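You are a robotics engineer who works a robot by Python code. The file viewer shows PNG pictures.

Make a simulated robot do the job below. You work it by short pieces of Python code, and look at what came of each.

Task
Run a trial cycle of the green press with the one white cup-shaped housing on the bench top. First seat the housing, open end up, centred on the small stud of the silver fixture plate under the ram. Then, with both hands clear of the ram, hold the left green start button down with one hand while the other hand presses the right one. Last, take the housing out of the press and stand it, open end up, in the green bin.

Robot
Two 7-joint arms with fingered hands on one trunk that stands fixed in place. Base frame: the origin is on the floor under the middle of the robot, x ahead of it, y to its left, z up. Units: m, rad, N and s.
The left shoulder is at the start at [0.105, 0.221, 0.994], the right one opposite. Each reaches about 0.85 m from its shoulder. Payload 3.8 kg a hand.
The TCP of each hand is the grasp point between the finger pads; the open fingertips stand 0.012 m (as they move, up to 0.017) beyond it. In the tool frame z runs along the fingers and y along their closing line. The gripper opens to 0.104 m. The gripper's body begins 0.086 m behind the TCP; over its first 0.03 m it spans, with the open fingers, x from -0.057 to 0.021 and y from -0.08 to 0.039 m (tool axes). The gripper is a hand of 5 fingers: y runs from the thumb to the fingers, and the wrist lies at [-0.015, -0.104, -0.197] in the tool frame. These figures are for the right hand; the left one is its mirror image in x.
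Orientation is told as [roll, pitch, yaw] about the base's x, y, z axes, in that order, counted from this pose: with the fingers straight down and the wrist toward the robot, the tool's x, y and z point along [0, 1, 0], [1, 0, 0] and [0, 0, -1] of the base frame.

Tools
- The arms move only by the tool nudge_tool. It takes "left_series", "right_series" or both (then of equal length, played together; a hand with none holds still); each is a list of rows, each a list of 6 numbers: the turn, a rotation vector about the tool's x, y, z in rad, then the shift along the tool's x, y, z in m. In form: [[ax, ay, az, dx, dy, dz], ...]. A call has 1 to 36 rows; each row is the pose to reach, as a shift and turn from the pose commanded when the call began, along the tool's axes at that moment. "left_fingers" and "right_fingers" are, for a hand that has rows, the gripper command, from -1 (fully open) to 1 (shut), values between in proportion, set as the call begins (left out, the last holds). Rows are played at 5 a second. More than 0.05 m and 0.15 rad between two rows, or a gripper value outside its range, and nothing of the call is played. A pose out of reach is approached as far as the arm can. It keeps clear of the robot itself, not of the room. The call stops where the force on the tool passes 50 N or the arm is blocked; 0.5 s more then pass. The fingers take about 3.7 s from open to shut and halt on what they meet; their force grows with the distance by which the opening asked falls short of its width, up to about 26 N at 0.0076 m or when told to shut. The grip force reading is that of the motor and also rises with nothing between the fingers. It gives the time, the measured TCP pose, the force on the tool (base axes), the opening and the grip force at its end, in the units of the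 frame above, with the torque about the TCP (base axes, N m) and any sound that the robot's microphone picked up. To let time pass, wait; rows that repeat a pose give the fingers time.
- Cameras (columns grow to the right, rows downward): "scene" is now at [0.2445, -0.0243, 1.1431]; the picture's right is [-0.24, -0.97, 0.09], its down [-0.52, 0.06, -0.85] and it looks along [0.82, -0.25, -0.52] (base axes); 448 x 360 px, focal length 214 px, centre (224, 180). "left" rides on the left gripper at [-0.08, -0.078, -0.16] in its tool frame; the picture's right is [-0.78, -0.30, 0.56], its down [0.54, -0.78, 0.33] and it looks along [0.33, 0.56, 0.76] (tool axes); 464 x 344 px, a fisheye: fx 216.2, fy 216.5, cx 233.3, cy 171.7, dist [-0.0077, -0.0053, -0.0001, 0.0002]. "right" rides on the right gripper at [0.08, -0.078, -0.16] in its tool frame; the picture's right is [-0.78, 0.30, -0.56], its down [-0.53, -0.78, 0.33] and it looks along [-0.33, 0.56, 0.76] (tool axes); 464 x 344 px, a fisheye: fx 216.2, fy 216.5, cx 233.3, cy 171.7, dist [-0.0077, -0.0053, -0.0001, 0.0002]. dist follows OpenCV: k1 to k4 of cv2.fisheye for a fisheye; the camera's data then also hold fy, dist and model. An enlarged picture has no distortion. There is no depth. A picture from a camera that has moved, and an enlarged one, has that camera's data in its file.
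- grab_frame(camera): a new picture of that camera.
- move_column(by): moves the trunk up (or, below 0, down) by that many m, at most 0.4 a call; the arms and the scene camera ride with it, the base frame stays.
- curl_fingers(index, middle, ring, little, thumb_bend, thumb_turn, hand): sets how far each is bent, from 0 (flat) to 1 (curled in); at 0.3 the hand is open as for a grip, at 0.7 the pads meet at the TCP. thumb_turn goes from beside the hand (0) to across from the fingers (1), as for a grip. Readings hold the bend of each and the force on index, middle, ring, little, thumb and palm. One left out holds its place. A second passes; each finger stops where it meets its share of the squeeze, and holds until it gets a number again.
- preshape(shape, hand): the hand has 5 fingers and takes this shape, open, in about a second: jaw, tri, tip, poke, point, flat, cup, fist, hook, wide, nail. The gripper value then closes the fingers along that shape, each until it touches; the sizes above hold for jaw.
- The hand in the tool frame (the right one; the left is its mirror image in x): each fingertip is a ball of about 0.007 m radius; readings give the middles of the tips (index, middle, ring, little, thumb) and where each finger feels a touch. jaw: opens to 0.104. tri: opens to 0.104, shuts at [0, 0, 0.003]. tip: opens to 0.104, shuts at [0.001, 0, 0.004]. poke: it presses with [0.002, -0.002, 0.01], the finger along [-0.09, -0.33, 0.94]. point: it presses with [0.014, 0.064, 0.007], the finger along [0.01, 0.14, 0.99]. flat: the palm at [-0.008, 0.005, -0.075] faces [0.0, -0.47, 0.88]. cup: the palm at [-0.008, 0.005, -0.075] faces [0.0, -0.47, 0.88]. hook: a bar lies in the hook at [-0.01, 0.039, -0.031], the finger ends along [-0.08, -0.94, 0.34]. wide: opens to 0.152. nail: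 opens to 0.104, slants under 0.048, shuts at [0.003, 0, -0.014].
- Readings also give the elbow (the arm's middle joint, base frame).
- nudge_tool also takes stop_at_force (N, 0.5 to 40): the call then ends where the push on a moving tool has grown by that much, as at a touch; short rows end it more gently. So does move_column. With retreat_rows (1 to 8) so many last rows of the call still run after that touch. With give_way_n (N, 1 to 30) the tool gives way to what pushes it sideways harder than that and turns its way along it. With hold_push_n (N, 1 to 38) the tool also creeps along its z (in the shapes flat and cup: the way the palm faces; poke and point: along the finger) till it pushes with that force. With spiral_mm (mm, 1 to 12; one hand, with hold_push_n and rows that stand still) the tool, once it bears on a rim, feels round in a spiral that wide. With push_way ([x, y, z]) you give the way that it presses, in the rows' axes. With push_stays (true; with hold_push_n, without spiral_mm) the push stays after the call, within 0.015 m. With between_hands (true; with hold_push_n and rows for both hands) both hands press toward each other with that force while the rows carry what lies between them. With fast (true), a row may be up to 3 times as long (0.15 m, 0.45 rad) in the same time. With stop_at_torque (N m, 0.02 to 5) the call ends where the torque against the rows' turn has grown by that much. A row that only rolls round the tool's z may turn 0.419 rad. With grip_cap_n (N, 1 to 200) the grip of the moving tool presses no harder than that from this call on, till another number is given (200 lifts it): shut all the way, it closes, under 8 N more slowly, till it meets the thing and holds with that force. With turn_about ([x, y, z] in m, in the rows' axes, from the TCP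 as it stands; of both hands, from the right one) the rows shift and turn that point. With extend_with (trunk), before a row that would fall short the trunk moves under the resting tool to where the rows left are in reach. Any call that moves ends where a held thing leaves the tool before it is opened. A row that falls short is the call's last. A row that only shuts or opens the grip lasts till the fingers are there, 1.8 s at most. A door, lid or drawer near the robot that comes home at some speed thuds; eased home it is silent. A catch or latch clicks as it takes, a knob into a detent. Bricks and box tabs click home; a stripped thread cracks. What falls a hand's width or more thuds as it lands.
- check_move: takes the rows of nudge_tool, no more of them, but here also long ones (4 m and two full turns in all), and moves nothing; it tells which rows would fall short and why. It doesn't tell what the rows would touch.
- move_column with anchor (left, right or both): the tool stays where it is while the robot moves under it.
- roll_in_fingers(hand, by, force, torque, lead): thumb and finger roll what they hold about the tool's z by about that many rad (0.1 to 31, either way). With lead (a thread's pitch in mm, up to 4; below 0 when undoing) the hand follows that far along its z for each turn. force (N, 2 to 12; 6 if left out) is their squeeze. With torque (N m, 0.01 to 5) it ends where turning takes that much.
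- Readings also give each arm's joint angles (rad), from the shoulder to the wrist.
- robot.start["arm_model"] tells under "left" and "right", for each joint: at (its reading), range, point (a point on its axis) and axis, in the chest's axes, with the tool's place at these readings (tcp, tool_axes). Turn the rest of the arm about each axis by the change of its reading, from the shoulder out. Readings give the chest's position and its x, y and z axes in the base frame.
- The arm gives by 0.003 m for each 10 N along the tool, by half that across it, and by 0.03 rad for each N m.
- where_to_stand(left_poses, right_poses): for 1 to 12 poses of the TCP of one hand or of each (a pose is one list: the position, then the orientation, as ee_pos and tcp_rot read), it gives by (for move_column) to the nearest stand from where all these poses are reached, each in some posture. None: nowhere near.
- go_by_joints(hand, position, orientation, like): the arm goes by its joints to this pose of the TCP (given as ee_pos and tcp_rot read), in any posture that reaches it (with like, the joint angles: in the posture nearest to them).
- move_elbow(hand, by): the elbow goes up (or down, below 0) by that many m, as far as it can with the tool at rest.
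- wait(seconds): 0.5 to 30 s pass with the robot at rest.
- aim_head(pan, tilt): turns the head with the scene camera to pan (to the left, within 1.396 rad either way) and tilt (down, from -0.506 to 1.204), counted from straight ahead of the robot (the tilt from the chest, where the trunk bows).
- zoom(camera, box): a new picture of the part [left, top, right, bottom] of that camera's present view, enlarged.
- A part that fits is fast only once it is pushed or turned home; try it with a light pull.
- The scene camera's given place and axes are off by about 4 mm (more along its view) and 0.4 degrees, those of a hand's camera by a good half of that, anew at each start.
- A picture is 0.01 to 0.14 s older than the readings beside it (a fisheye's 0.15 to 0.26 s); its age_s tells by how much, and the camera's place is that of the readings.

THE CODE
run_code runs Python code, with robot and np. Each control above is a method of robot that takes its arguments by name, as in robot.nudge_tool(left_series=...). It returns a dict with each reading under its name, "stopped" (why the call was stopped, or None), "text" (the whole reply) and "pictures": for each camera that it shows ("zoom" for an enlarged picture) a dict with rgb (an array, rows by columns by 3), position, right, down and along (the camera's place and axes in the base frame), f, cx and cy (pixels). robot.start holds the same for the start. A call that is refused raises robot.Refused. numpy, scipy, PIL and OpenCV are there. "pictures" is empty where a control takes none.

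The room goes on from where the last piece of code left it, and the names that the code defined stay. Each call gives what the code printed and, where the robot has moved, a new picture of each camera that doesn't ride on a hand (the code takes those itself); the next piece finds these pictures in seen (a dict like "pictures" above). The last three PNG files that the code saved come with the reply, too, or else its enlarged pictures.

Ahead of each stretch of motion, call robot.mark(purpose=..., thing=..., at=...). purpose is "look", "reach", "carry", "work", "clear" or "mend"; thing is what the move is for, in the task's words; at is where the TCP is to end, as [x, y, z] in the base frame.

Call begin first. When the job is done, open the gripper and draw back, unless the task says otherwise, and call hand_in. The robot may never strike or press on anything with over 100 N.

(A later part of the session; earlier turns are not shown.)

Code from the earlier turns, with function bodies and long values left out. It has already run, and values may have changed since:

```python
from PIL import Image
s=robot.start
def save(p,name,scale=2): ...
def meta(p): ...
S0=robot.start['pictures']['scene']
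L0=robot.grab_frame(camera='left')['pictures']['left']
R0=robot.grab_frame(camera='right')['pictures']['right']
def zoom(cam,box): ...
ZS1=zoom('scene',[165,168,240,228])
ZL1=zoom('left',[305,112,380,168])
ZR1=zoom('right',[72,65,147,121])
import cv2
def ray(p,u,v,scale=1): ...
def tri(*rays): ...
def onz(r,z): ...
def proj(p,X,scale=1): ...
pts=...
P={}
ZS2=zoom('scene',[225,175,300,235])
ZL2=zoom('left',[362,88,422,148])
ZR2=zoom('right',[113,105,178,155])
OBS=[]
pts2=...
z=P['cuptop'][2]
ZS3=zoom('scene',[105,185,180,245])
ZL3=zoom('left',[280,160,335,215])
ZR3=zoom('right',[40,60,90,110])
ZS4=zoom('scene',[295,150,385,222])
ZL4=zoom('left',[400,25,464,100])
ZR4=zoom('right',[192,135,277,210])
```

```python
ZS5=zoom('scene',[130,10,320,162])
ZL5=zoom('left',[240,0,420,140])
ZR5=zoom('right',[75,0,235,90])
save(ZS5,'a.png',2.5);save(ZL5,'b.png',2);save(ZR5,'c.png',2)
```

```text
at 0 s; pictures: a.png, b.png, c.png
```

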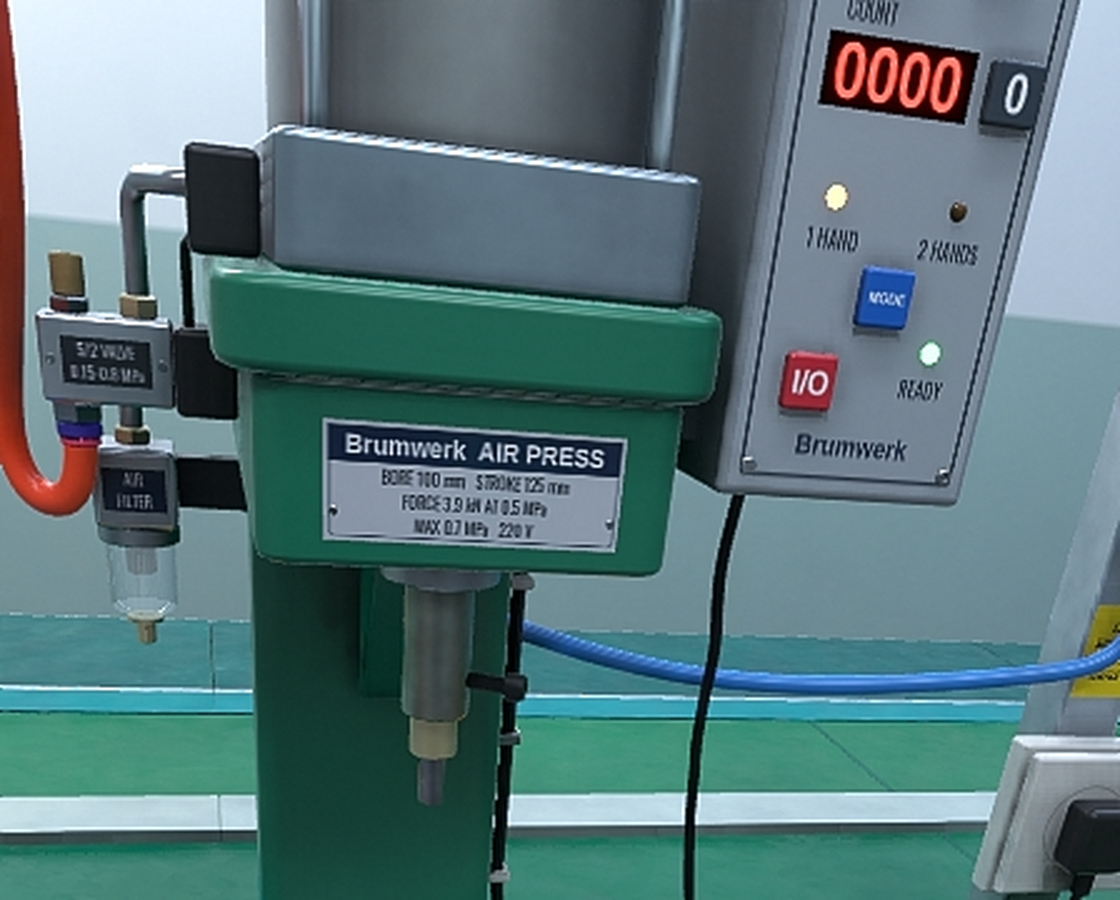

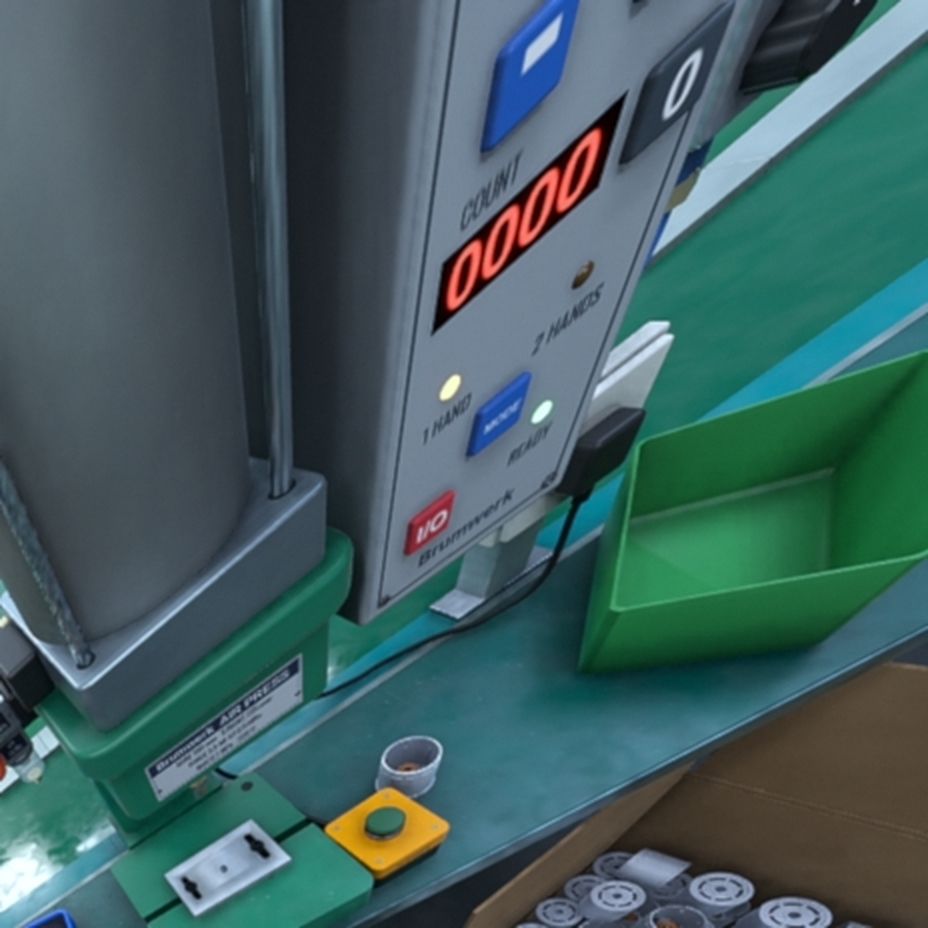

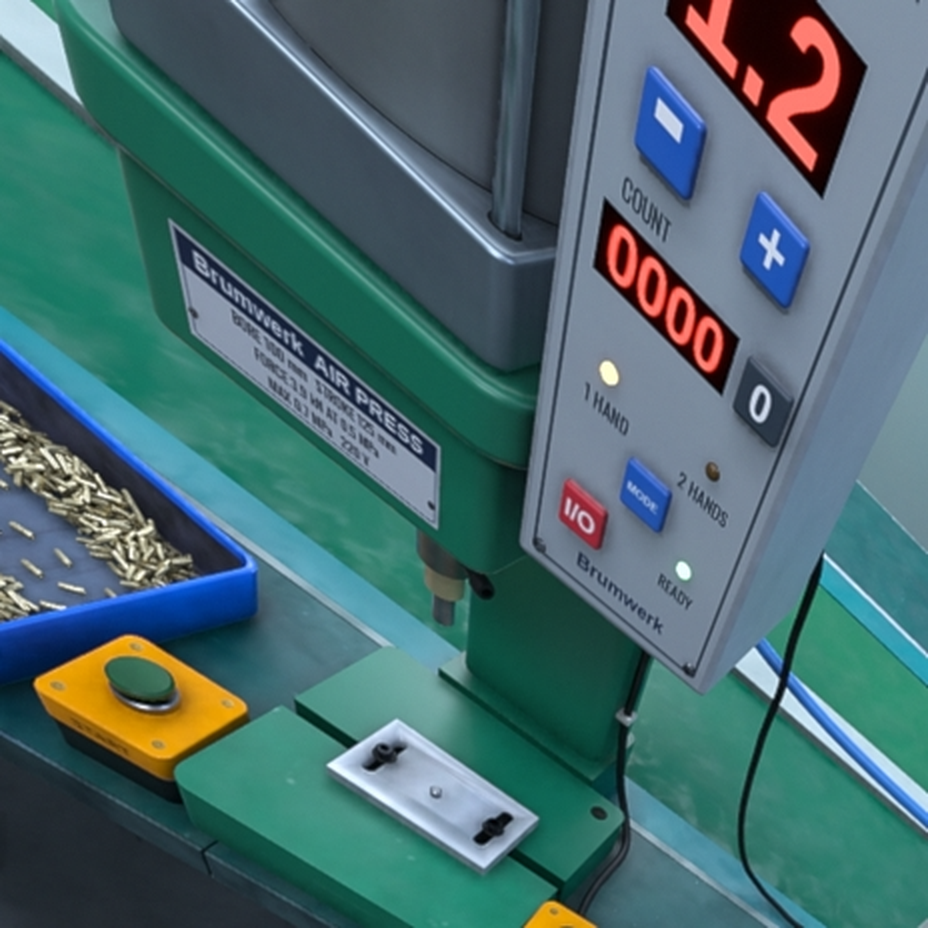

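```python
OBS=[(k,[(p,uv,2) for p,uv in v]) for k,v in OBS if k!='speck2']
def add(k,*a): OBS.append((k,list(a)))
add('l_bl',(ZS3,(330,321),2),(ZL3,(192,400),2),(ZR3,(503,403),2))
add('l_br',(ZS3,(595,295),2),(ZL3,(448,239),2),(ZR3,(680,513),2))
add('l_fr',(ZS3,(598,472),2),(ZL3,(622,490),2),(ZR3,(545,594),2))
add('l_fl',(ZS3,(309,505),2),(ZL3,(346,652),2),(ZR3,(350,479),2))
add('btnL',(ZS3,(452,333),2),(ZL3,(374,416),2),(ZR3,(510,461),2))
add('lamp1',(ZS5,(836,197),2.5),(ZL5,(451,387),2),(ZR5,(609,373),2))
add('lampR',(ZS5,(930,354),2.5),(ZL5,(542,411),2),(ZR5,(683,570),2))
add('lamp2',(ZS5,(958,211),2.5),(ZL5,(583,274),2),(ZR5,(712,471),2))
add('cb_s1',(ZS5,(748,463),2.5),(ZL5,(383,601),2),(ZR5,(539,544),2))
add('cb_s2',(ZS5,(942,476),2.5),(ZL5,(548,480),2),(ZR5,(689,669),2))
add('cb_FR',(ZS5,(957,503),2.5),(ZR5,(702,694),2))
add('cb_FL',(ZS5,(722,491),2.5),(ZL5,(362,625),2))
add('lab_TL',(ZS5,(323,418),2.5),(ZL5,(145,770),2),(ZR5,(168,218),2))
add('lab_TR',(ZS5,(629,437),2.5),(ZL5,(302,653),2),(ZR5,(440,446),2))
add('lab_BR',(ZS5,(615,552),2.5),(ZL5,(302,705),2),(ZR5,(438,529),2))
add('lab_BL',(ZS5,(324,540),2.5),(ZL5,(159,801),2),(ZR5,(191,333),2))
add('ram',(ZS5,(429,800),2.5),(ZL1,(263,167),2),(ZR1,(549,146),2))
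add('bin_A',(ZS4,(196,327),2),(ZL4,(538,757),2),(ZR4,(190,268),2))
add('bin_B',(ZS4,(654,483),2),(ZR4,(344,723),2))
add('bin_C',(ZS4,(677,234),2),(ZR4,(819,580),2))
add('bin_D',(ZS4,(296,123),2),(ZL4,(570,551),2))
add('bin_Ab',(ZS4,(140,517),2),(ZL4,(496,835),2),(ZR4,(84,396),2))
add('bin_Bb',(ZS4,(534,665),2),(ZR4,(214,771),2))
from scipy.optimize import least_squares
from scipy.spatial.transform import Rotation as Rot, Slerp
for z in (ZS1,ZS2,ZS3,ZS4,ZS5,S0): z['cam']=0
for z in (ZL1,ZL2,ZL3,ZL4,ZL5,L0): z['cam']=1
for z in (ZR1,ZR2,ZR3,ZR4,ZR5,R0): z['cam']=2
def corr(p,C):
    c=C[p['cam']]; R=np.array([p['right'],p['down'],p['along']]).T
    R2=R@Rot.from_rotvec(c[:3]).as_matrix(); q=dict(p)
    q['position']=p['position']+R@c[3:]; q['right'],q['down'],q['along']=R2.T
    return q
def bundle(OBS):
    X0=np.array([tri(*[ray(p,*uv,s) for p,uv,s in v])[0] for k,v in OBS])
    sig=np.array([[0.007]*3+[0.004,0.004,0.006],[0.004]*3+[0.0022,0.0022,0.003],[0.004]*3+[0.0022,0.0022,0.003]])/1.3
    idx={k:i for i,(k,v) in enumerate(OBS)}
    def f(x):
        C=x[:18].reshape(3,6);X=x[18:].reshape(-1,3);r=list((C/sig).ravel())
        for (k,v),Xi in zip(OBS,X):
            w=4 if (k.startswith('bin') or k.startswith('cb_F') or k=='ram') else 1.2
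            for p,uv,s in v: r+=list((proj(corr(p,C),Xi,s)-np.array(uv))/w)
        return np.array(r)
    o=least_squares(f,np.r_[np.zeros(18),X0.ravel()],x_scale=0.003)
    return o.x[:18].reshape(3,6),{k:x for (k,v),x in zip(OBS,o.x[18:].reshape(-1,3))},o
C,P,o=bundle(OBS)
print(C,np.sqrt(np.mean(o.fun**2)))
for k in P: print(k,P[k])
```

```text
[[ 0.0001 -0.0029 -0.008  -0.0036 -0.0021  0.0037]
 [-0.0009 -0.0028 -0.0003  0.0008 -0.0007  0.0017]
 [-0.0013  0.0005  0.0007  0.      0.0013 -0.0027]] 0.5537287774564073
BL [ 0.7397 -0.0479  0.8038]
BR [ 0.7399 -0.1551  0.8035]
FR [ 0.674  -0.1549  0.8032]
FL [ 0.6736 -0.0484  0.8036]
stud [ 0.7034 -0.1004  0.8087]
boltL [ 0.7065 -0.0625  0.8118]
boltR [ 0.7068 -0.1404  0.8115]
hole [ 0.7872 -0.1791  0.7944]
s_bl [ 0.6802 -0.2052  0.7969]
s_br [ 0.6829 -0.2551  0.7969]
s_fr [ 0.6312 -0.2578  0.7969]
s_fl [ 0.6285 -0.2081  0.797 ]
btnR [ 0.6555 -0.2316  0.8119]
cuptop [ 0.7065 -0.2956  0.7964]
speck [ 0.6412 -0.3011  0.7519]
l_bl [0.6746 0.0649 0.7972]
l_br [0.6761 0.0149 0.7973]
l_fr [0.6241 0.013  0.7974]
l_fl [0.6225 0.0629 0.7975]
btnL [0.6491 0.0385 0.8126]
lamp1 [ 0.6339 -0.1946  1.1582]
lampR [ 0.6339 -0.2334  1.1222]
lamp2 [ 0.6341 -0.2324  1.1583]
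cb_s1 [ 0.634  -0.1811  1.0886]
cb_s2 [ 0.6342 -0.2471  1.0883]
cb_FR [ 0.6357 -0.2553  1.0807]
cb_FL [ 0.6371 -0.1749  1.0798]
lab_TL [ 0.6341 -0.0544  1.0933]
lab_TR [ 0.6337 -0.1425  1.0938]
lab_BR [ 0.6338 -0.142   1.0611]
lab_BL [ 0.6339 -0.0544  1.0613]
ram [ 0.7043 -0.1007  0.9498]
bin_A [ 0.7089 -0.4447  0.8264]
bin_B [ 0.6192 -0.5318  0.8265]
bin_C [ 0.7465 -0.6608  0.8267]
bin_D [ 0.8354 -0.5727  0.8265]
bin_Ab [ 0.7077 -0.4515  0.752 ]
bin_Bb [ 0.625  -0.5314  0.7544]
at 0 s; pictures: none, as the robot has not moved
```

```python
from PIL import ImageDraw
RZ=np.array([[0,1,0],[1,0,0],[0,0,-1]],float).T
def Rof(rpy): return Rot.from_euler('xyz',rpy).as_matrix()@RZ
def Rd(th,ph,ps): return Rof(np.radians([th,-ph,ps]))
def rpy(R): return Rot.from_matrix(R@RZ.T).as_euler('xyz')
def circ(c,r,n=72): 
    t=np.linspace(0,2*np.pi,n+1); return np.c_[c[0]+r*np.cos(t),c[1]+r*np.sin(t),np.full(n+1,c[2])]
def overlay(p,curves,name,scale=2,useC=True):
    im=Image.fromarray(p['rgb']); im=im.resize((int(im.width*scale),int(im.height*scale)),Image.LANCZOS); d=ImageDraw.Draw(im)
    q=corr(p,C) if useC else p
    for cv in curves:
        for X in cv:
            u,v=proj(q,X,scale); d.ellipse([u-0.8,v-0.8,u+0.8,v+0.8],fill=(255,0,0))
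    im.save(name)
def zoom(cam,box):
    p=robot.zoom(camera=cam,box=[float(b) for b in box])['pictures']['zoom']; p['cam']={'scene':0,'left':1,'right':2}[cam]; return p
def grab(cam):
    p=robot.grab_frame(camera=cam)['pictures'][cam]; p['cam']={'scene':0,'left':1,'right':2}[cam]; return p
ct=P['cuptop']
cv=[circ(ct,0.0212),circ([ct[0],ct[1],0.751],0.022)]
overlay(ZS2,cv,'a.png');overlay(ZL2,cv,'b.png');overlay(ZR2,cv,'c.png')
cmd={h:(np.array(s[h+'_ee_pos']),Rof(s[h+'_tcp_rot'])) for h in ('left','right')}
def rows_from(h,poses):
    p0,R0_=cmd[h]
    return [list(map(float,np.r_[Rot.from_matrix(R0_.T@R).as_rotvec(),R0_.T@(p-p0)])) for p,R in poses]
Rg=Rd(50,3,-10)
print(robot.check_move(right_series=rows_from('right',[(np.array([0.70,-0.32,0.85]),Rg),(np.array([0.706,-0.30,0.793]),Rg),(np.array([0.70,-0.30,0.875]),Rg),(np.array([0.704,-0.10,0.86]),Rd(50,3,-20)),(np.array([0.704,-0.10,0.845]),Rd(50,3,-20)),(np.array([0.6,-0.3,0.9]),Rd(45,3,-50)),(np.array([0.77,-0.56,0.9]),Rd(45,3,-95)),(np.array([0.77,-0.56,0.795]),Rd(45,3,-95))]))['text'])
# head underside, column
q=corr(ZS5,C)
def onx(r,x): o,d=r; return o+d*(x-o[0])/d[0]
for uv in [(260,560),(660,575),(212,365),(716,403)]: print(onx(ray(q,*uv,2.5),0.636))
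q=corr(ZS1,C)
for uv in [(97,162),(600,139),(823,345),(835,368)]: print(onz(ray(q,*uv,2),0.794))
```

```text
right hand would fall short: row 4, 5, 6, 7, 8 (row 4: joint 2, 5 at its end (1 is at the shoulder); short by 0.027 m and 0.035 rad; another posture of the arm reaches the last pose; with extend_with the robot looks for a place from which the rows are in reach)
right fingertips at the last pose, as now bent (base frame): [[0.771, -0.618, 0.801], [0.76, -0.619, 0.788], [0.745, -0.618, 0.779], [0.721, -0.614, 0.782], [0.776, -0.502, 0.791]]
[ 0.636  -0.0364  1.0543]
[ 0.636  -0.1585  1.0545]
[ 0.636  -0.0253  1.1043]
[ 0.636  -0.1688  1.1042]
[ 0.8054 -0.0334  0.794 ]
[ 0.8048 -0.1615  0.794 ]
[ 0.7095 -0.1952  0.794 ]
[ 0.7004 -0.1955  0.794 ]
at 0 s; pictures: scene, a.png, b.png, c.png
```

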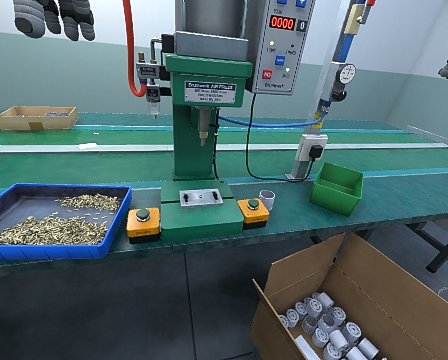

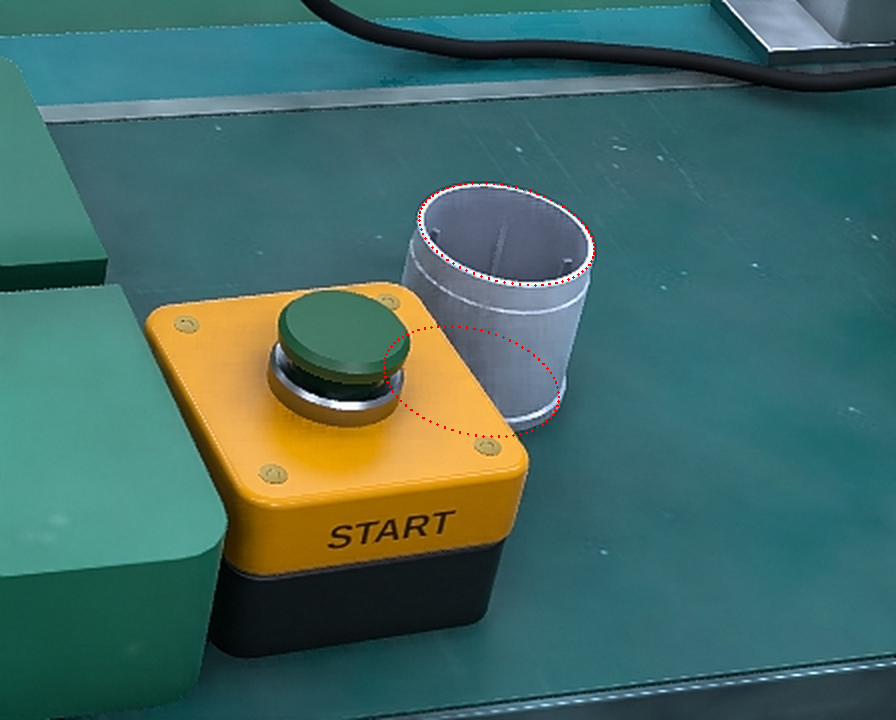

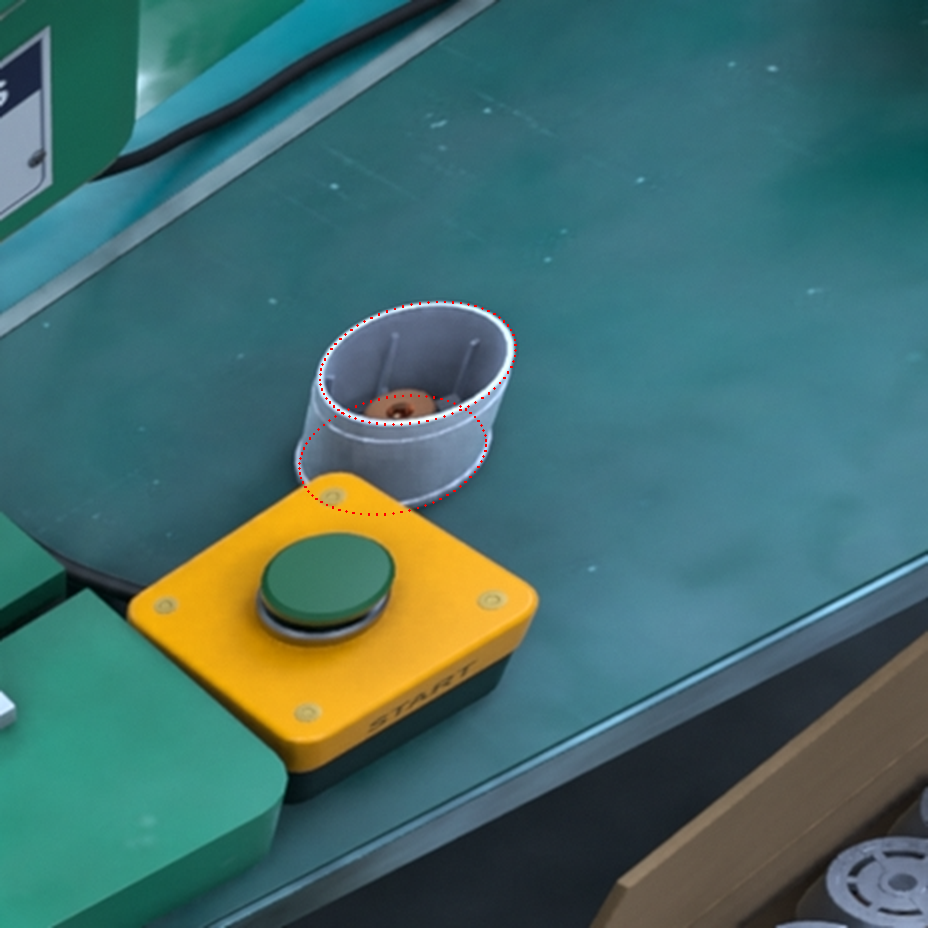

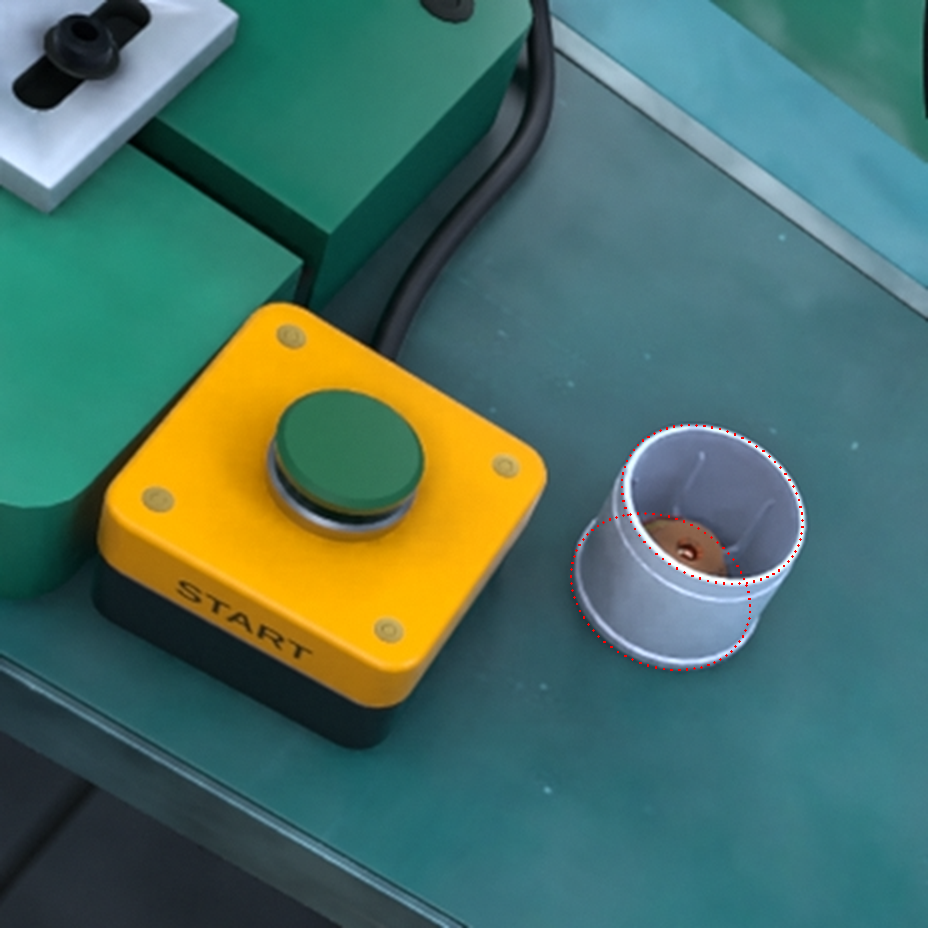

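```python
AM=s['arm_model']
chest=(np.array(s['chest position']),np.array(s['chest axes']).T)
def rodr(a,t):
    K=np.array([[0,-a[2],a[1]],[a[2],0,-a[0]],[-a[1],a[0],0]]); return np.eye(3)+np.sin(t)*K+(1-np.cos(t))*K@K
def fk(h,q,ch=None):
    ch=ch or chest; m=AM[h]; R=np.eye(3); t=np.zeros(3); pts=[]
    for i in range(7):
        a=np.array(m['axis'][i]);a/=np.linalg.norm(a); p=np.array(m['point'][i]); pts.append(R@p+t)
        Ri=rodr(a,q[i]-m['at'][i]); t=t+R@(p-Ri@p); R=R@Ri
    tcp=R@np.array(m['tcp'])+t; Rt=R@np.array(m['tool_axes']).T
    return ch[0]+ch[1]@tcp, ch[1]@Rt, np.array([ch[0]+ch[1]@p for p in pts])
for h in AM: print(fk(h,AM[h]['at']))
def ik(h,p,R,q0,ch=None,w=0.002):
    rg=np.array(AM[h]['range']); q0=np.clip(q0,rg[:,0]+1e-3,rg[:,1]-1e-3)
    def f(q):
        a,b,_=fk(h,q,ch); return np.r_[a-p,0.3*Rot.from_matrix(R.T@b).as_rotvec(),w*(q-q0)]
    o=least_squares(f,q0,bounds=(rg[:,0],rg[:,1]),max_nfev=60); return o.x,np.linalg.norm(o.fun[:6])
rng=np.random.default_rng(0)
def sols(h,p,R,n=25,ch=None):
    rg=np.array(AM[h]['range']);out=[]
    for i in range(n):
        q,e=ik(h,np.array(p),R,rng.uniform(rg[:,0],rg[:,1]),ch,w=0.001)
        if e<1e-3: out.append((fk(h,q,ch)[2][3],q,np.min(np.minimum(q-rg[:,0],rg[:,1]-q))))
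    out.sort(key=lambda a:a[0][2])
    for e,q,m in out: print('  elbow',np.round(e,2),'q',np.round(q,2),'margin %.2f'%m)
for nm,p,R in [('pick',[0.706,-0.30,0.793],Rd(50,3,-10)),('press',[0.704,-0.10,0.85],Rd(50,3,-20)),('bin',[0.77,-0.56,0.795],Rd(45,3,-95))]:
    print(nm); sols('right',p,R)
```

```text
(array([0.5195, 0.0647, 1.1456]), array([[ 0.0003,  1.    ,  0.0001],
       [ 1.    , -0.0002, -0.0002],
       [-0.    ,  0.0001, -1.    ]]), array([[0.1046, 0.1523, 0.9943],
       [0.1046, 0.2213, 0.9943],
       [0.1769, 0.2573, 1.0282],
       [0.3487, 0.3181, 1.1255],
       [0.3864, 0.2506, 1.2024],
       [0.4151, 0.0798, 1.3429],
       [0.4482, 0.0797, 1.299 ]]))
(array([ 0.438 , -0.4041,  1.1472]), array([[ 0.0002,  1.0001, -0.0001],
       [ 1.    , -0.0002, -0.0002],
       [-0.0001, -0.0001, -1.0001]]), array([[ 0.1046, -0.1519,  0.9943],
       [ 0.1045, -0.2209,  0.9943],
       [ 0.0942, -0.3006,  1.0291],
       [ 0.0916, -0.481 ,  1.1296],
       [ 0.168 , -0.4791,  1.2075],
       [ 0.3335, -0.4191,  1.3443],
       [ 0.3666, -0.4191,  1.3004]]))
pick
  elbow [ 0.29 -0.3   0.79] q [ 0.98  0.25  0.38  1.35 -2.29  1.4  -3.  ] margin 0.00
  elbow [ 0.28 -0.33  0.79] q [ 0.94  0.37  0.24  1.35  0.99 -1.3   0.21] margin 0.70
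  elbow [ 0.28 -0.34  0.79] q [ 0.93  0.39  0.21  1.35  1.02 -1.29  0.22] margin 0.72
  elbow [ 0.28 -0.34  0.79] q [ 0.93  0.4   0.21  1.35  1.02 -1.28  0.22] margin 0.72
  elbow [ 0.26 -0.37  0.8 ] q [ 0.91  0.54  0.06  1.35  1.18 -1.17  0.29] margin 0.84
  elbow [ 0.26 -0.38  0.8 ] q [ 0.91  0.55  0.04  1.35 -1.95  1.16 -2.85] margin 0.15
  elbow [ 0.25 -0.41  0.82] q [ 0.92  0.7  -0.14  1.35 -1.78  1.03 -2.8 ] margin 0.20
  elbow [ 0.24 -0.44  0.86] q [ 0.99  0.89 -0.41  1.35  1.58 -0.86  0.36] margin 1.15
  elbow [ 0.24 -0.45  0.87] q [ 1.05  0.96 -0.55  1.35 -1.46  0.78 -2.79] margin 0.21
  elbow [ 0.24 -0.47  0.94] q [ 1.44  1.13 -1.19  1.35 -1.05  0.57 -2.9 ] margin 0.10
  elbow [ 0.26 -0.47  1.  ] q [-1.15  2.02  1.19  1.35  2.66 -0.42 -0.08] margin 0.00
  elbow [ 0.26 -0.47  1.  ] q [ 2.05  1.12 -2.04  1.35 -0.39  0.41  3.  ] margin 0.00
  elbow [ 0.26 -0.47  1.  ] q [ 2.05  1.12 -2.04  1.35 -0.39  0.41  3.  ] margin 0.00
  elbow [ 0.26 -0.47  1.01] q [-1.05  2.04  1.04  1.35 -0.33  0.4   2.96] margin 0.04
  elbow [ 0.27 -0.45  1.05] q [ 2.35  0.98 -2.53  1.35  0.28  0.4   2.54] margin 0.03
  elbow [ 0.28 -0.45  1.05] q [ 2.37  0.97 -2.57  1.35 -2.81 -0.4  -0.64] margin 0.00
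  elbow [ 0.28 -0.45  1.05] q [ 2.37  0.97 -2.57  1.35  0.33  0.4   2.51] margin 0.00
  elbow [ 0.28 -0.45  1.05] q [ 2.37  0.97 -2.57  1.35  0.33  0.4   2.51] margin 0.00
  elbow [ 0.38 -0.25  1.09] q [2.33 0.03 2.5  1.35 1.99 1.19 2.05] margin 0.07
  elbow [ 0.38 -0.26  1.1 ] q [2.37 0.08 2.57 1.35 1.92 1.14 2.02] margin 0.00
  elbow [ 0.38 -0.26  1.1 ] q [ 2.37  0.08  2.57  1.35 -1.22 -1.14 -1.12] margin 0.00
press
  elbow [ 0.29 -0.32  0.79] q [ 0.96  0.38 -0.32  1.76  0.59 -1.13  1.09] margin 0.76
  elbow [ 0.29 -0.37  0.83] q [ 1.07  0.6  -0.55  1.76 -2.45  1.   -1.86] margin 0.42
  elbow [ 0.29 -0.39  0.84] q [ 1.13  0.67 -0.65  1.76 -2.41  0.95 -1.78] margin 0.45
  elbow [ 0.3  -0.42  0.89] q [ 1.33  0.81 -0.92  1.76  0.79 -0.82  1.53] margin 0.76
  elbow [ 0.3  -0.42  0.89] q [ 1.35  0.83 -0.96  1.76  0.8  -0.81  1.55] margin 0.76
  elbow [ 0.3  -0.43  0.92] q [ 1.46  0.87 -1.11  1.76  0.82 -0.75  1.62] margin 0.76
  elbow [ 0.3  -0.43  0.95] q [ 1.69  0.92 -1.39  1.76  0.84 -0.66  1.76] margin 0.76
  elbow [ 0.3  -0.44  0.99] q [ 1.93  0.92 -1.69  1.76  0.83 -0.56  1.92] margin 0.76
  elbow [ 0.3  -0.44  1.  ] q [ 1.94  0.92 -1.7   1.76 -2.31  0.55 -1.22] margin 0.55
  elbow [ 0.31 -0.44  1.  ] q [ 1.96  0.92 -1.73  1.76  0.83 -0.54  1.94] margin 0.76
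  elbow [ 0.31 -0.43  1.  ] q [-1.15  2.23  1.38  1.76  0.83 -0.53  1.96] margin 0.00
  elbow [ 0.31 -0.43  1.01] q [-1.1   2.24  1.31  1.76 -2.32  0.51 -1.14] margin 0.06
  elbow [ 0.31 -0.43  1.03] q [-0.99  2.26  1.18  1.76  0.8  -0.46  2.1 ] margin 0.16
  elbow [ 0.31 -0.42  1.07] q [ 2.35  0.81 -2.22  1.76  0.7  -0.37  2.34] margin 0.34
  elbow [ 0.31 -0.41  1.07] q [ 2.36  0.8  -2.24  1.76 -2.45  0.37 -0.78] margin 0.33
  elbow [ 0.31 -0.38  1.13] q [-0.57  2.52  0.58  1.76  0.28 -0.26  3.  ] margin 0.00
  elbow [ 0.31 -0.38  1.13] q [ 2.58  0.62 -2.56  1.76 -2.86  0.26 -0.13] margin 0.00
  elbow [ 0.31 -0.38  1.13] q [-0.57  2.52  0.58  1.76 -2.86  0.26 -0.13] margin 0.00
bin
  elbow [ 0.33 -0.32  0.84] q [ 1.21  0.33  0.2   1.   -0.49 -1.05  1.61] margin 0.73
  elbow [ 0.34 -0.31  0.84] q [ 1.22  0.27  0.31  1.    2.56  1.02 -1.59] margin 0.30
  elbow [ 0.34 -0.3   0.84] q [ 1.23  0.25  0.34  1.   -0.61 -1.01  1.53] margin 0.65
  elbow [ 0.33 -0.33  0.84] q [ 1.2   0.39  0.11  1.   -0.42 -1.07  1.66] margin 0.79
  elbow [ 0.35 -0.29  0.84] q [ 1.25  0.2   0.43  1.   -0.68 -0.98  1.49] margin 0.60
  elbow [ 0.35 -0.28  0.84] q [ 1.27  0.17  0.49  1.   -0.72 -0.96  1.46] margin 0.57
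  elbow [ 0.32 -0.36  0.85] q [ 1.19  0.49 -0.07  1.    2.86  1.1  -1.38] margin 0.00
  elbow [ 0.35 -0.27  0.85] q [ 1.29  0.13  0.56  1.   -0.78 -0.93  1.42] margin 0.53
  elbow [ 0.35 -0.27  0.85] q [ 1.29  0.13  0.56  1.   -0.78 -0.93  1.42] margin 0.53
  elbow [ 0.32 -0.36  0.85] q [ 1.19  0.5  -0.08  1.   -0.27 -1.1   1.77] margin 0.90
  elbow [ 0.36 -0.27  0.85] q [ 1.3   0.11  0.6   1.   -0.81 -0.91  1.4 ] margin 0.51
  elbow [ 0.37 -0.24  0.87] q [ 1.42 -0.02  0.89  1.   -1.03 -0.79  1.28] margin 0.38
  elbow [ 0.3  -0.41  0.89] q [ 1.34  0.78 -0.7   1.    0.14 -1.12  2.07] margin 0.89
  elbow [ 0.3  -0.42  0.9 ] q [ 1.38  0.81 -0.79  1.    0.19 -1.12  2.11] margin 0.89
  elbow [ 0.39 -0.21  0.92] q [ 1.64 -0.13  1.33  1.    1.76  0.59 -1.98] margin 0.27
  elbow [ 0.39 -0.21  0.92] q [ 1.65 -0.13  1.35  1.   -1.4  -0.58  1.15] margin 0.27
  elbow [ 0.4  -0.23  1.02] q [ 2.05 -0.07  2.1   1.   -2.4  -0.23  1.45] margin 0.33
  elbow [ 0.32 -0.42  1.03] q [ 2.17  0.8  -2.37  1.    0.94 -0.85  2.6 ] margin 0.19
  elbow [ 0.33 -0.41  1.04] q [-0.91  2.39  0.62  1.    1.02 -0.8   2.65] margin 0.17
  elbow [ 0.39 -0.25  1.04] q [ 2.15  0.01  2.34  1.   -0.03  0.19 -1.15] margin 0.23
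  elbow [ 0.39 -0.26  1.06] q [ 2.22  0.09  2.5   1.    2.53 -0.22  2.4 ] margin 0.06
  elbow [ 0.34 -0.37  1.07] q [-0.82  2.57  0.23  1.   -1.86  0.65 -0.39] margin 0.00
  elbow [ 0.34 -0.37  1.07] q [-0.82  2.57  0.23  1.    1.28 -0.65  2.75] margin 0.00
  elbow [ 0.34 -0.37  1.07] q [-0.82  2.57  0.23  1.    1.28 -0.65  2.75] margin 0.00
at 0 s; pictures: none, as the robot has not moved
```

```python
Rg=Rd(50,3,-8)
pre=np.array([0.700,-0.335,0.845])
q1,e=ik('right',pre,Rg,np.array([0.95,0.75,-0.2,1.35,1.4,-1.0,0.33])); print(q1,e)
q0=np.array(AM['right']['at'])
for t in np.linspace(0,1,11):
    p,R,pp=fk('right',q0+(q1-q0)*t)
    print(round(t,1),p,'fingers',p+R@[0,0.07,0],'cam',p+R@[0.08,-0.078,-0.16],'wrist',pp[5],'elbow',pp[3],np.degrees(rpy(R)).round())
print('left button'); sols('left',[0.649,0.0385,0.82],Rd(-10,18,-15),15)
print('right button'); sols('right',[0.655,-0.2316,0.82],Rd(10,18,15),15)
```

```text
[ 1.0338  0.7998 -0.1634  1.286   1.4783 -1.1276  0.3012] 6.037839411121721e-06
0.0 [ 0.438  -0.4041  1.1472] fingers [ 0.508  -0.4041  1.1471] cam [ 0.36   -0.324   1.3072] wrist [ 0.3335 -0.4191  1.3443] elbow [ 0.0916 -0.481   1.1296] [-0.  0. -0.]
0.1 [ 0.4571 -0.4341  1.1283] fingers [ 0.5269 -0.437   1.1318] cam [ 0.3735 -0.3704  1.2928] wrist [ 0.3417 -0.468   1.3169] elbow [ 0.0978 -0.4956  1.0974] [ 7. -3. -2.]
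0.2 [ 0.4782 -0.4588  1.1037] fingers [ 0.5477 -0.4647  1.1094] cam [ 0.3898 -0.4111  1.271 ] wrist [ 0.3538 -0.5096  1.2825] elbow [ 0.1071 -0.5059  1.0644] [14. -5. -5.]
0.3 [ 0.5016 -0.4767  1.074 ] fingers [ 0.5707 -0.4853  1.0811] cam [ 0.4091 -0.4446  1.2428] wrist [ 0.3701 -0.5426  1.2425] elbow [ 0.1193 -0.5117  1.0314] [20. -6. -7.]
0.4 [ 0.5274 -0.4864  1.0405] fingers [ 0.5961 -0.4972  1.0481] cam [ 0.4317 -0.4694  1.2097] wrist [ 0.3907 -0.5659  1.1987] elbow [ 0.1342 -0.5129  0.999 ] [26. -6. -9.]
0.5 [ 0.5552 -0.4867  1.0046] fingers [ 0.6237 -0.4993  1.0121] cam [ 0.4574 -0.4842  1.1735] wrist [ 0.4152 -0.5786  1.1529] elbow [ 0.1516 -0.5094  0.968 ] [ 31.  -6. -10.]
0.6 [ 0.5847 -0.477   0.968 ] fingers [ 0.653  -0.4905  0.9749] cam [ 0.4857 -0.4882  1.1358] wrist [ 0.4432 -0.5803  1.107 ] elbow [ 0.1711 -0.5014  0.9391] [ 36.  -6. -11.]
0.7 [ 0.615  -0.4567  0.9323] fingers [ 0.6834 -0.4705  0.9382] cam [ 0.5157 -0.481   1.0985] wrist [ 0.4736 -0.5708  1.0627] elbow [ 0.1921 -0.4889  0.9127] [ 41.  -5. -11.]
0.8 [ 0.6451 -0.426   0.899 ] fingers [ 0.7137 -0.4391  0.904 ] cam [ 0.5464 -0.4625  1.0633] wrist [ 0.5055 -0.5503  1.0217] elbow [ 0.2142 -0.4721  0.8894] [ 44.  -4. -11.]
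0.9 [ 0.6739 -0.3851  0.8695] fingers [ 0.7427 -0.397   0.8737] cam [ 0.5765 -0.4331  1.0317] wrist [ 0.5375 -0.5194  0.9853] elbow [ 0.2367 -0.4514  0.8697] [ 47.  -3. -10.]
1.0 [ 0.7   -0.335  0.845] fingers [ 0.7692 -0.3447  0.8487] cam [ 0.6044 -0.3934  1.0048] wrist [ 0.5683 -0.4788  0.9546] elbow [ 0.2591 -0.427   0.8537] [50. -3. -8.]
left button
  elbow [0.3  0.32 0.8 ] q [ 1.05  0.41 -0.6   1.88  0.49 -1.25  0.55] margin 0.64
  elbow [0.3  0.33 0.81] q [ 1.07  0.42 -0.62  1.88 -2.64  1.24 -2.57] margin 0.22
  elbow [0.31 0.35 0.83] q [ 1.16  0.52 -0.74  1.88  0.56 -1.18  0.67] margin 0.64
  elbow [0.31 0.36 0.84] q [ 1.18  0.55 -0.77  1.88  0.57 -1.17  0.7 ] margin 0.64
  elbow [0.33 0.41 0.97] q [ 1.8   0.78 -1.51  1.88 -2.39  0.87 -2.  ] margin 0.48
  elbow [0.33 0.4  1.01] q [-1.15  2.37  1.41  1.88  0.78 -0.78  1.27] margin 0.00
  elbow [0.33 0.4  1.04] q [ 2.15  0.74 -1.91  1.88 -2.36  0.71 -1.77] margin 0.51
  elbow [0.33 0.39 1.06] q [ 2.23  0.71 -2.01  1.88 -2.36  0.66 -1.69] margin 0.51
  elbow [0.33 0.38 1.08] q [ 2.33  0.67 -2.13  1.88  0.78 -0.61  1.54] margin 0.44
  elbow [0.33 0.38 1.09] q [ 2.4   0.64 -2.21  1.88  0.76 -0.57  1.61] margin 0.36
  elbow [0.33 0.36 1.12] q [-0.65  2.57  0.82  1.88 -2.41  0.51 -1.4 ] margin 0.00
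  elbow [0.33 0.36 1.12] q [-0.65  2.57  0.82  1.88 -2.41  0.51 -1.4 ] margin 0.00
  elbow [0.33 0.36 1.12] q [-0.65  2.57  0.82  1.88 -2.41  0.51 -1.4 ] margin 0.00
right button
  elbow [ 0.29 -0.18  0.77] q [ 0.95 -0.19  0.43  1.85 -2.86  1.64  2.63] margin 0.00
  elbow [ 0.23 -0.48  0.94] q [ 1.35  1.17 -0.98  1.85  1.18 -0.74  0.45] margin 0.67
  elbow [ 0.23 -0.49  0.99] q [ 1.93  1.23 -1.66  1.85 -1.89  0.55 -2.58] margin 0.43
  elbow [ 0.23 -0.48  1.02] q [ 2.24  1.2  -2.02  1.85 -1.85  0.46 -2.51] margin 0.49
  elbow [ 0.25 -0.43  1.13] q [-0.34  2.29  0.33  1.85  1.06 -0.07  1.22] margin 0.27
  elbow [ 0.33 -0.12  1.16] q [ 2.63 -0.4   2.52  1.84  2.14  1.05  1.29] margin 0.00
  elbow [ 0.33 -0.12  1.16] q [ 2.63 -0.4   2.52  1.85 -1.   -1.05 -1.85] margin 0.00
  elbow [ 0.33 -0.13  1.17] q [ 2.66 -0.36  2.57  1.84  2.12  1.01  1.26] margin 0.00
  elbow [ 0.33 -0.13  1.17] q [ 2.66 -0.36  2.57  1.84  2.12  1.01  1.26] margin 0.00
at 0 s; pictures: none, as the robot has not moved
```

```python
def show(r,hs=('right',)):
    print('t',r['time'],'stopped',r['stopped'])
    for l in r['text'].split('\n'):
        if l.startswith('time'): continue
        if (l.startswith('left') and 'left' not in hs) or (l.startswith('right') and 'right' not in hs): continue
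        print(l)
Rg=Rd(48,3,-12)
pre=np.array([0.700,-0.328,0.845])
q1,e=ik('right',pre,Rg,np.array([0.95,0.75,-0.2,1.35,1.4,-1.0,0.33]))
robot.mark(purpose='reach',thing='white housing',at=[0.706,-0.30,0.793])
r=robot.preshape(shape='tri',hand='right'); show(r)
r=robot.go_by_joints(hand='right',position=pre.tolist(),orientation=rpy(Rg).tolist(),like=q1.tolist()); show(r)
cmd['right']=(pre,Rg)
R1=grab('right'); save(R1,'a.png',2.5)
ZS6=zoom('scene',[240,110,420,254]); save(ZS6,'b.png',2.5)
ZL6=zoom('left',[370,50,464,160]); save(ZL6,'c.png',2)
```

```text
t 0.9 stopped None
right_ee_pos: [0.4384, -0.4039, 1.1458]
right_tcp_rot: [0.0, 0.0, 0.0]
right_contact_force: [-0.6, 1.0, 0.1]
right_torque: [0.03, -0.03, 0.03]
right_finger_gap: 0.1022
right_gripper_force: 0.0
right_shape: tri
right_bend: [0.31, 0.3, 0.92, 0.92, 0.3, 0.97]
right_finger forces: [0.1, 0.1, 0.0, 0.1, 0.0, 0.1]
right_fingertips: [[0.0083, 0.0582, 0.0028], [-0.0088, 0.0593, 0.0036], [-0.0247, -0.0076, -0.0498], [-0.0363, -0.0091, -0.0546], [0.0003, -0.059, 0.0012]]
right_joint angles: [0.632, 1.998, 0.473, 1.66, 1.976, -1.614, 0.272]
right_elbow: [0.0901, -0.4792, 1.13]
trunk travel left (down, up): [-0.094, 0.362]
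chest position: [0.0672, 0.0001, 1.0074]
chest axes: [[0.9423, 0.0, -0.3348], [0.0, 1.0, 0.0001], [0.3348, -0.0001, 0.9423]]
head pan, tilt: [-0.26, 0.216]
t 3.4 stopped None
right_ee_pos: [0.6998, -0.3283, 0.8441]
right_tcp_rot: [0.835, -0.052, -0.211]
right_contact_force: [-0.2, -1.0, 0.2]
right_torque: [-0.01, 0.01, -0.02]
right_finger_gap: 0.102
right_gripper_force: 0.1
right_shape: tri
right_bend: [0.31, 0.3, 0.95, 0.96, 0.3, 0.97]
right_finger forces: [0.0, 0.0, 0.0, 0.0, 0.0, 0.0]
right_fingertips: [[0.0083, 0.0582, 0.0028], [-0.0088, 0.0593, 0.0036], [-0.0248, -0.0067, -0.0546], [-0.0357, -0.0086, -0.0608], [0.0003, -0.0594, 0.0024]]
right_joint angles: [1.038, 0.946, -0.349, 1.398, 1.518, -0.962, 0.461]
right_elbow: [0.2425, -0.4529, 0.8722]
trunk travel left (down, up): [-0.094, 0.362]
chest position: [0.0672, 0.0, 1.0075]
chest axes: [[0.9423, 0.0001, -0.3348], [0.0, 1.0, 0.0002], [0.3348, -0.0002, 0.9423]]
head pan, tilt: [-0.26, 0.216]
at 3 s; pictures: scene, a.png, b.png, c.png
```

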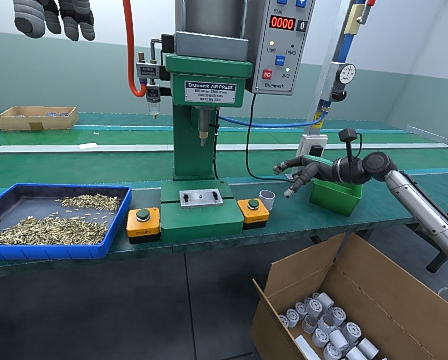

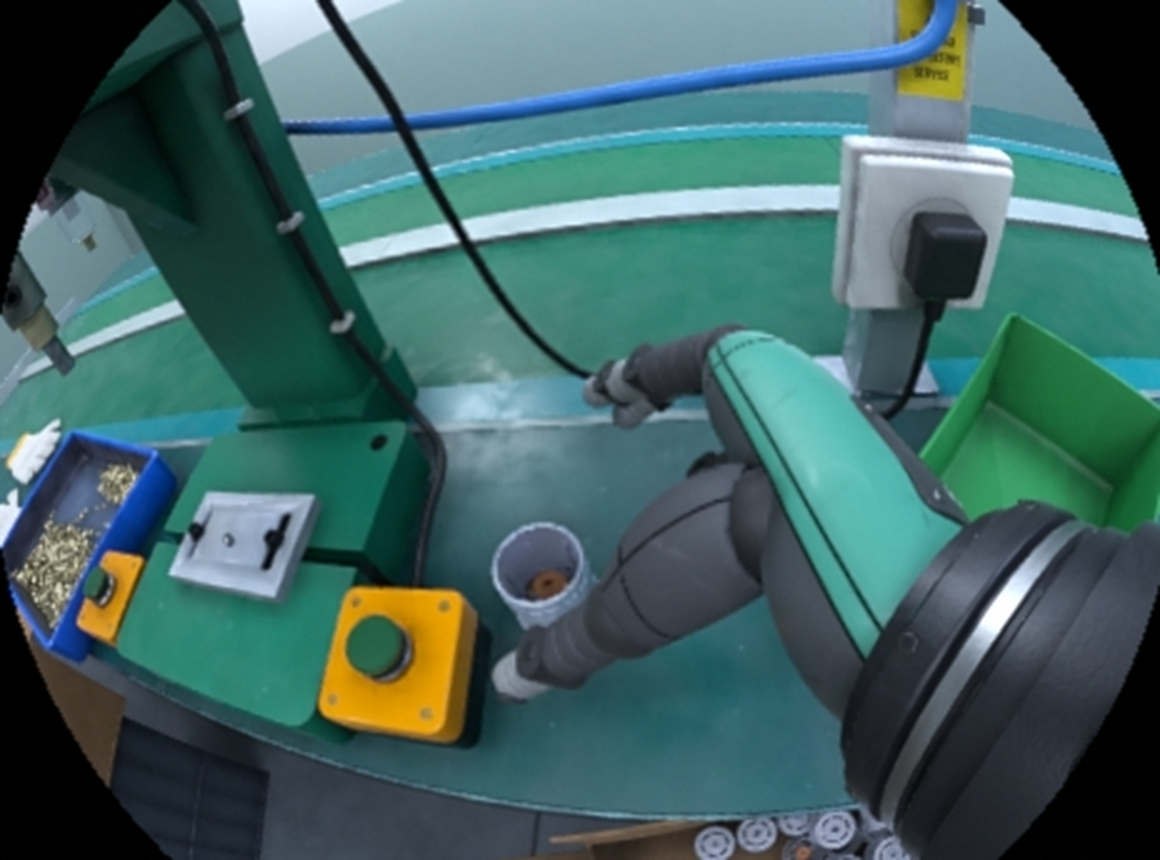

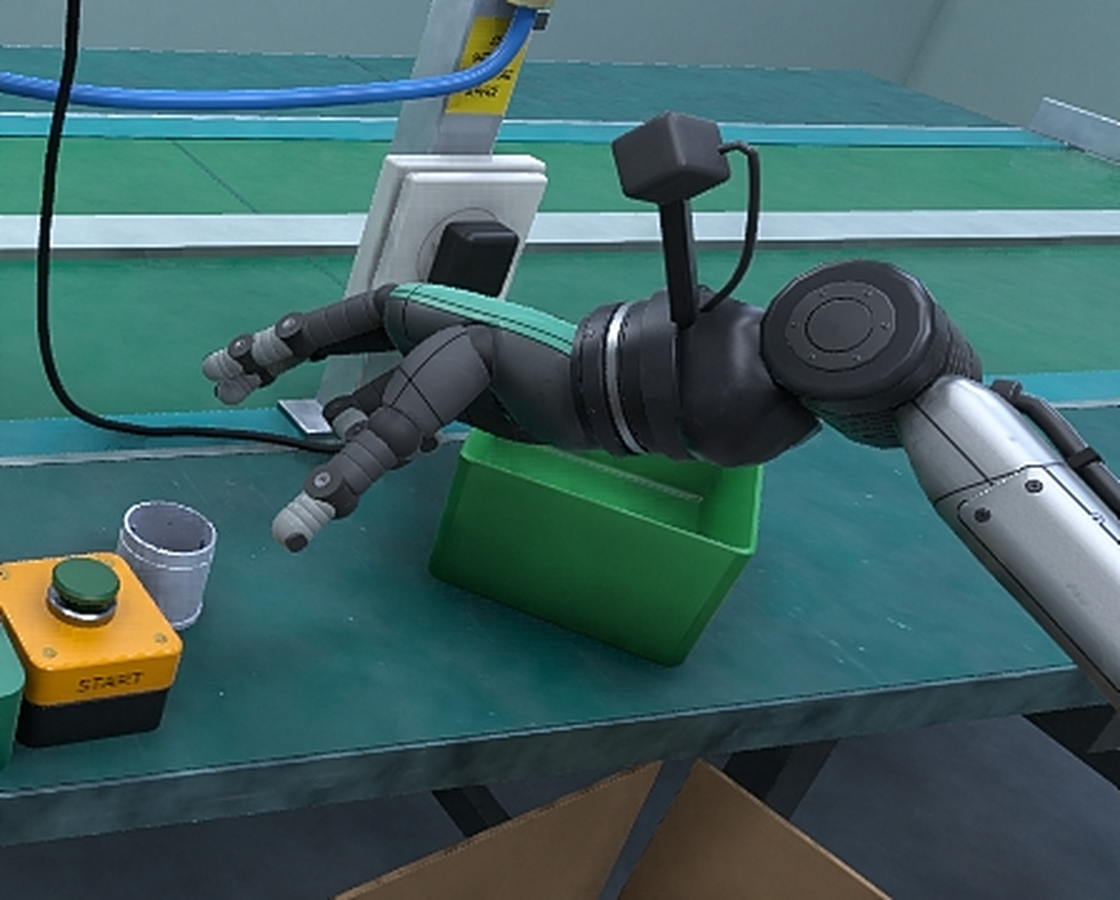

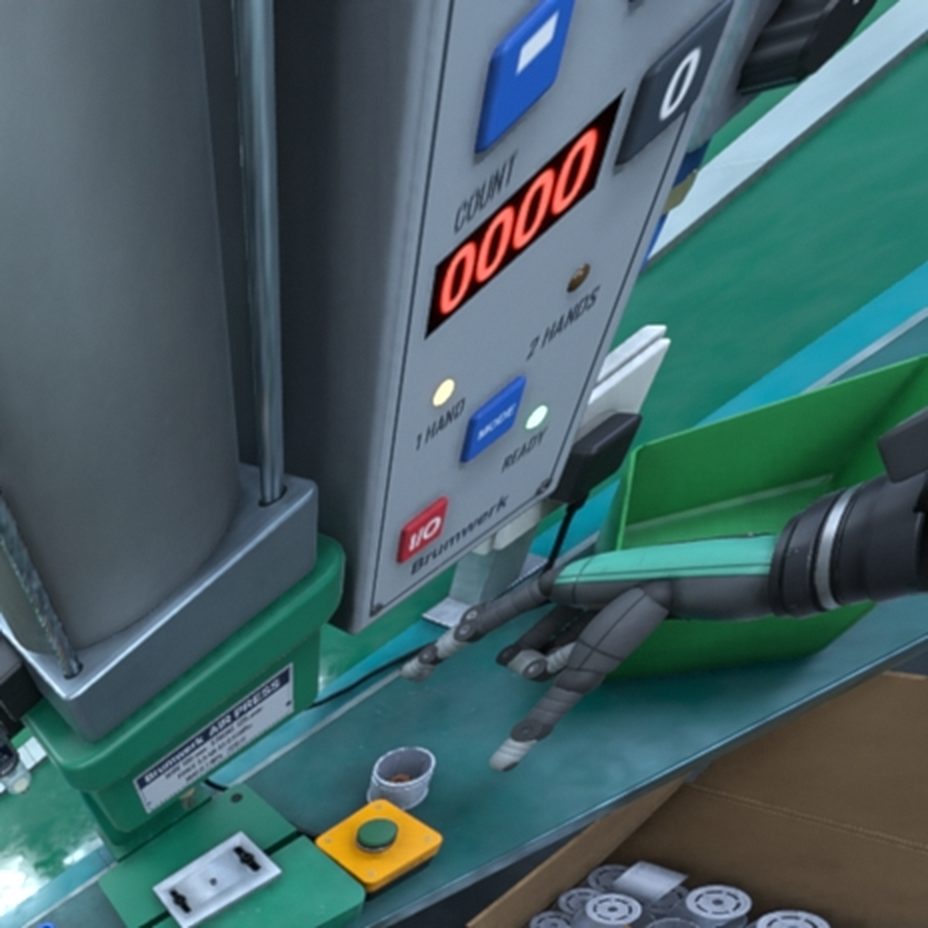

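```python
ZR7=zoom('right',[122,200,245,305]); save(ZR7,'a.png',2)
ZR8=zoom('right',[60,180,135,250]); save(ZR8,'b.png',2)
print(meta(ZR7))
q=corr(ZS6,C); cp=R1['position']; print('cam px',proj(q,cp,2.5),cp)
dep=(cp-0.012*R1['along']-q['position'])@q['along']
for uv in [(612,145),(668,112),(718,122),(730,175),(665,207),(625,195)]:
    o_,d=ray(q,*uv,2.5); X=o_+d*dep/(d@q['along']); print(uv,X-cp)
```

```text
{'position': array([ 0.6031, -0.3728,  1.0078]), 'right': array([ 0.1032, -0.9769, -0.1871]), 'down': array([-0.7503,  0.047 , -0.6594]), 'along': array([ 0.653 ,  0.2085, -0.7281]), 'f': 632.1, 'cx': 424.2, 'cy': -63.5, 'age_s': 0.247, 'cam': 2}
cam px [630.3572 175.9772] [ 0.6031 -0.3728  1.0078]
(612, 145) [-0.0015  0.0134  0.0112]
(668, 112) [-0.0001 -0.0048  0.022 ]
(718, 122) [-0.0057 -0.0204  0.0207]
(730, 175) [-0.0157 -0.0234  0.0064]
(665, 207) [-0.0162 -0.0024 -0.0045]
(625, 195) [-0.011   0.0101 -0.0023]
at 3 s; pictures: a.png, b.png
```

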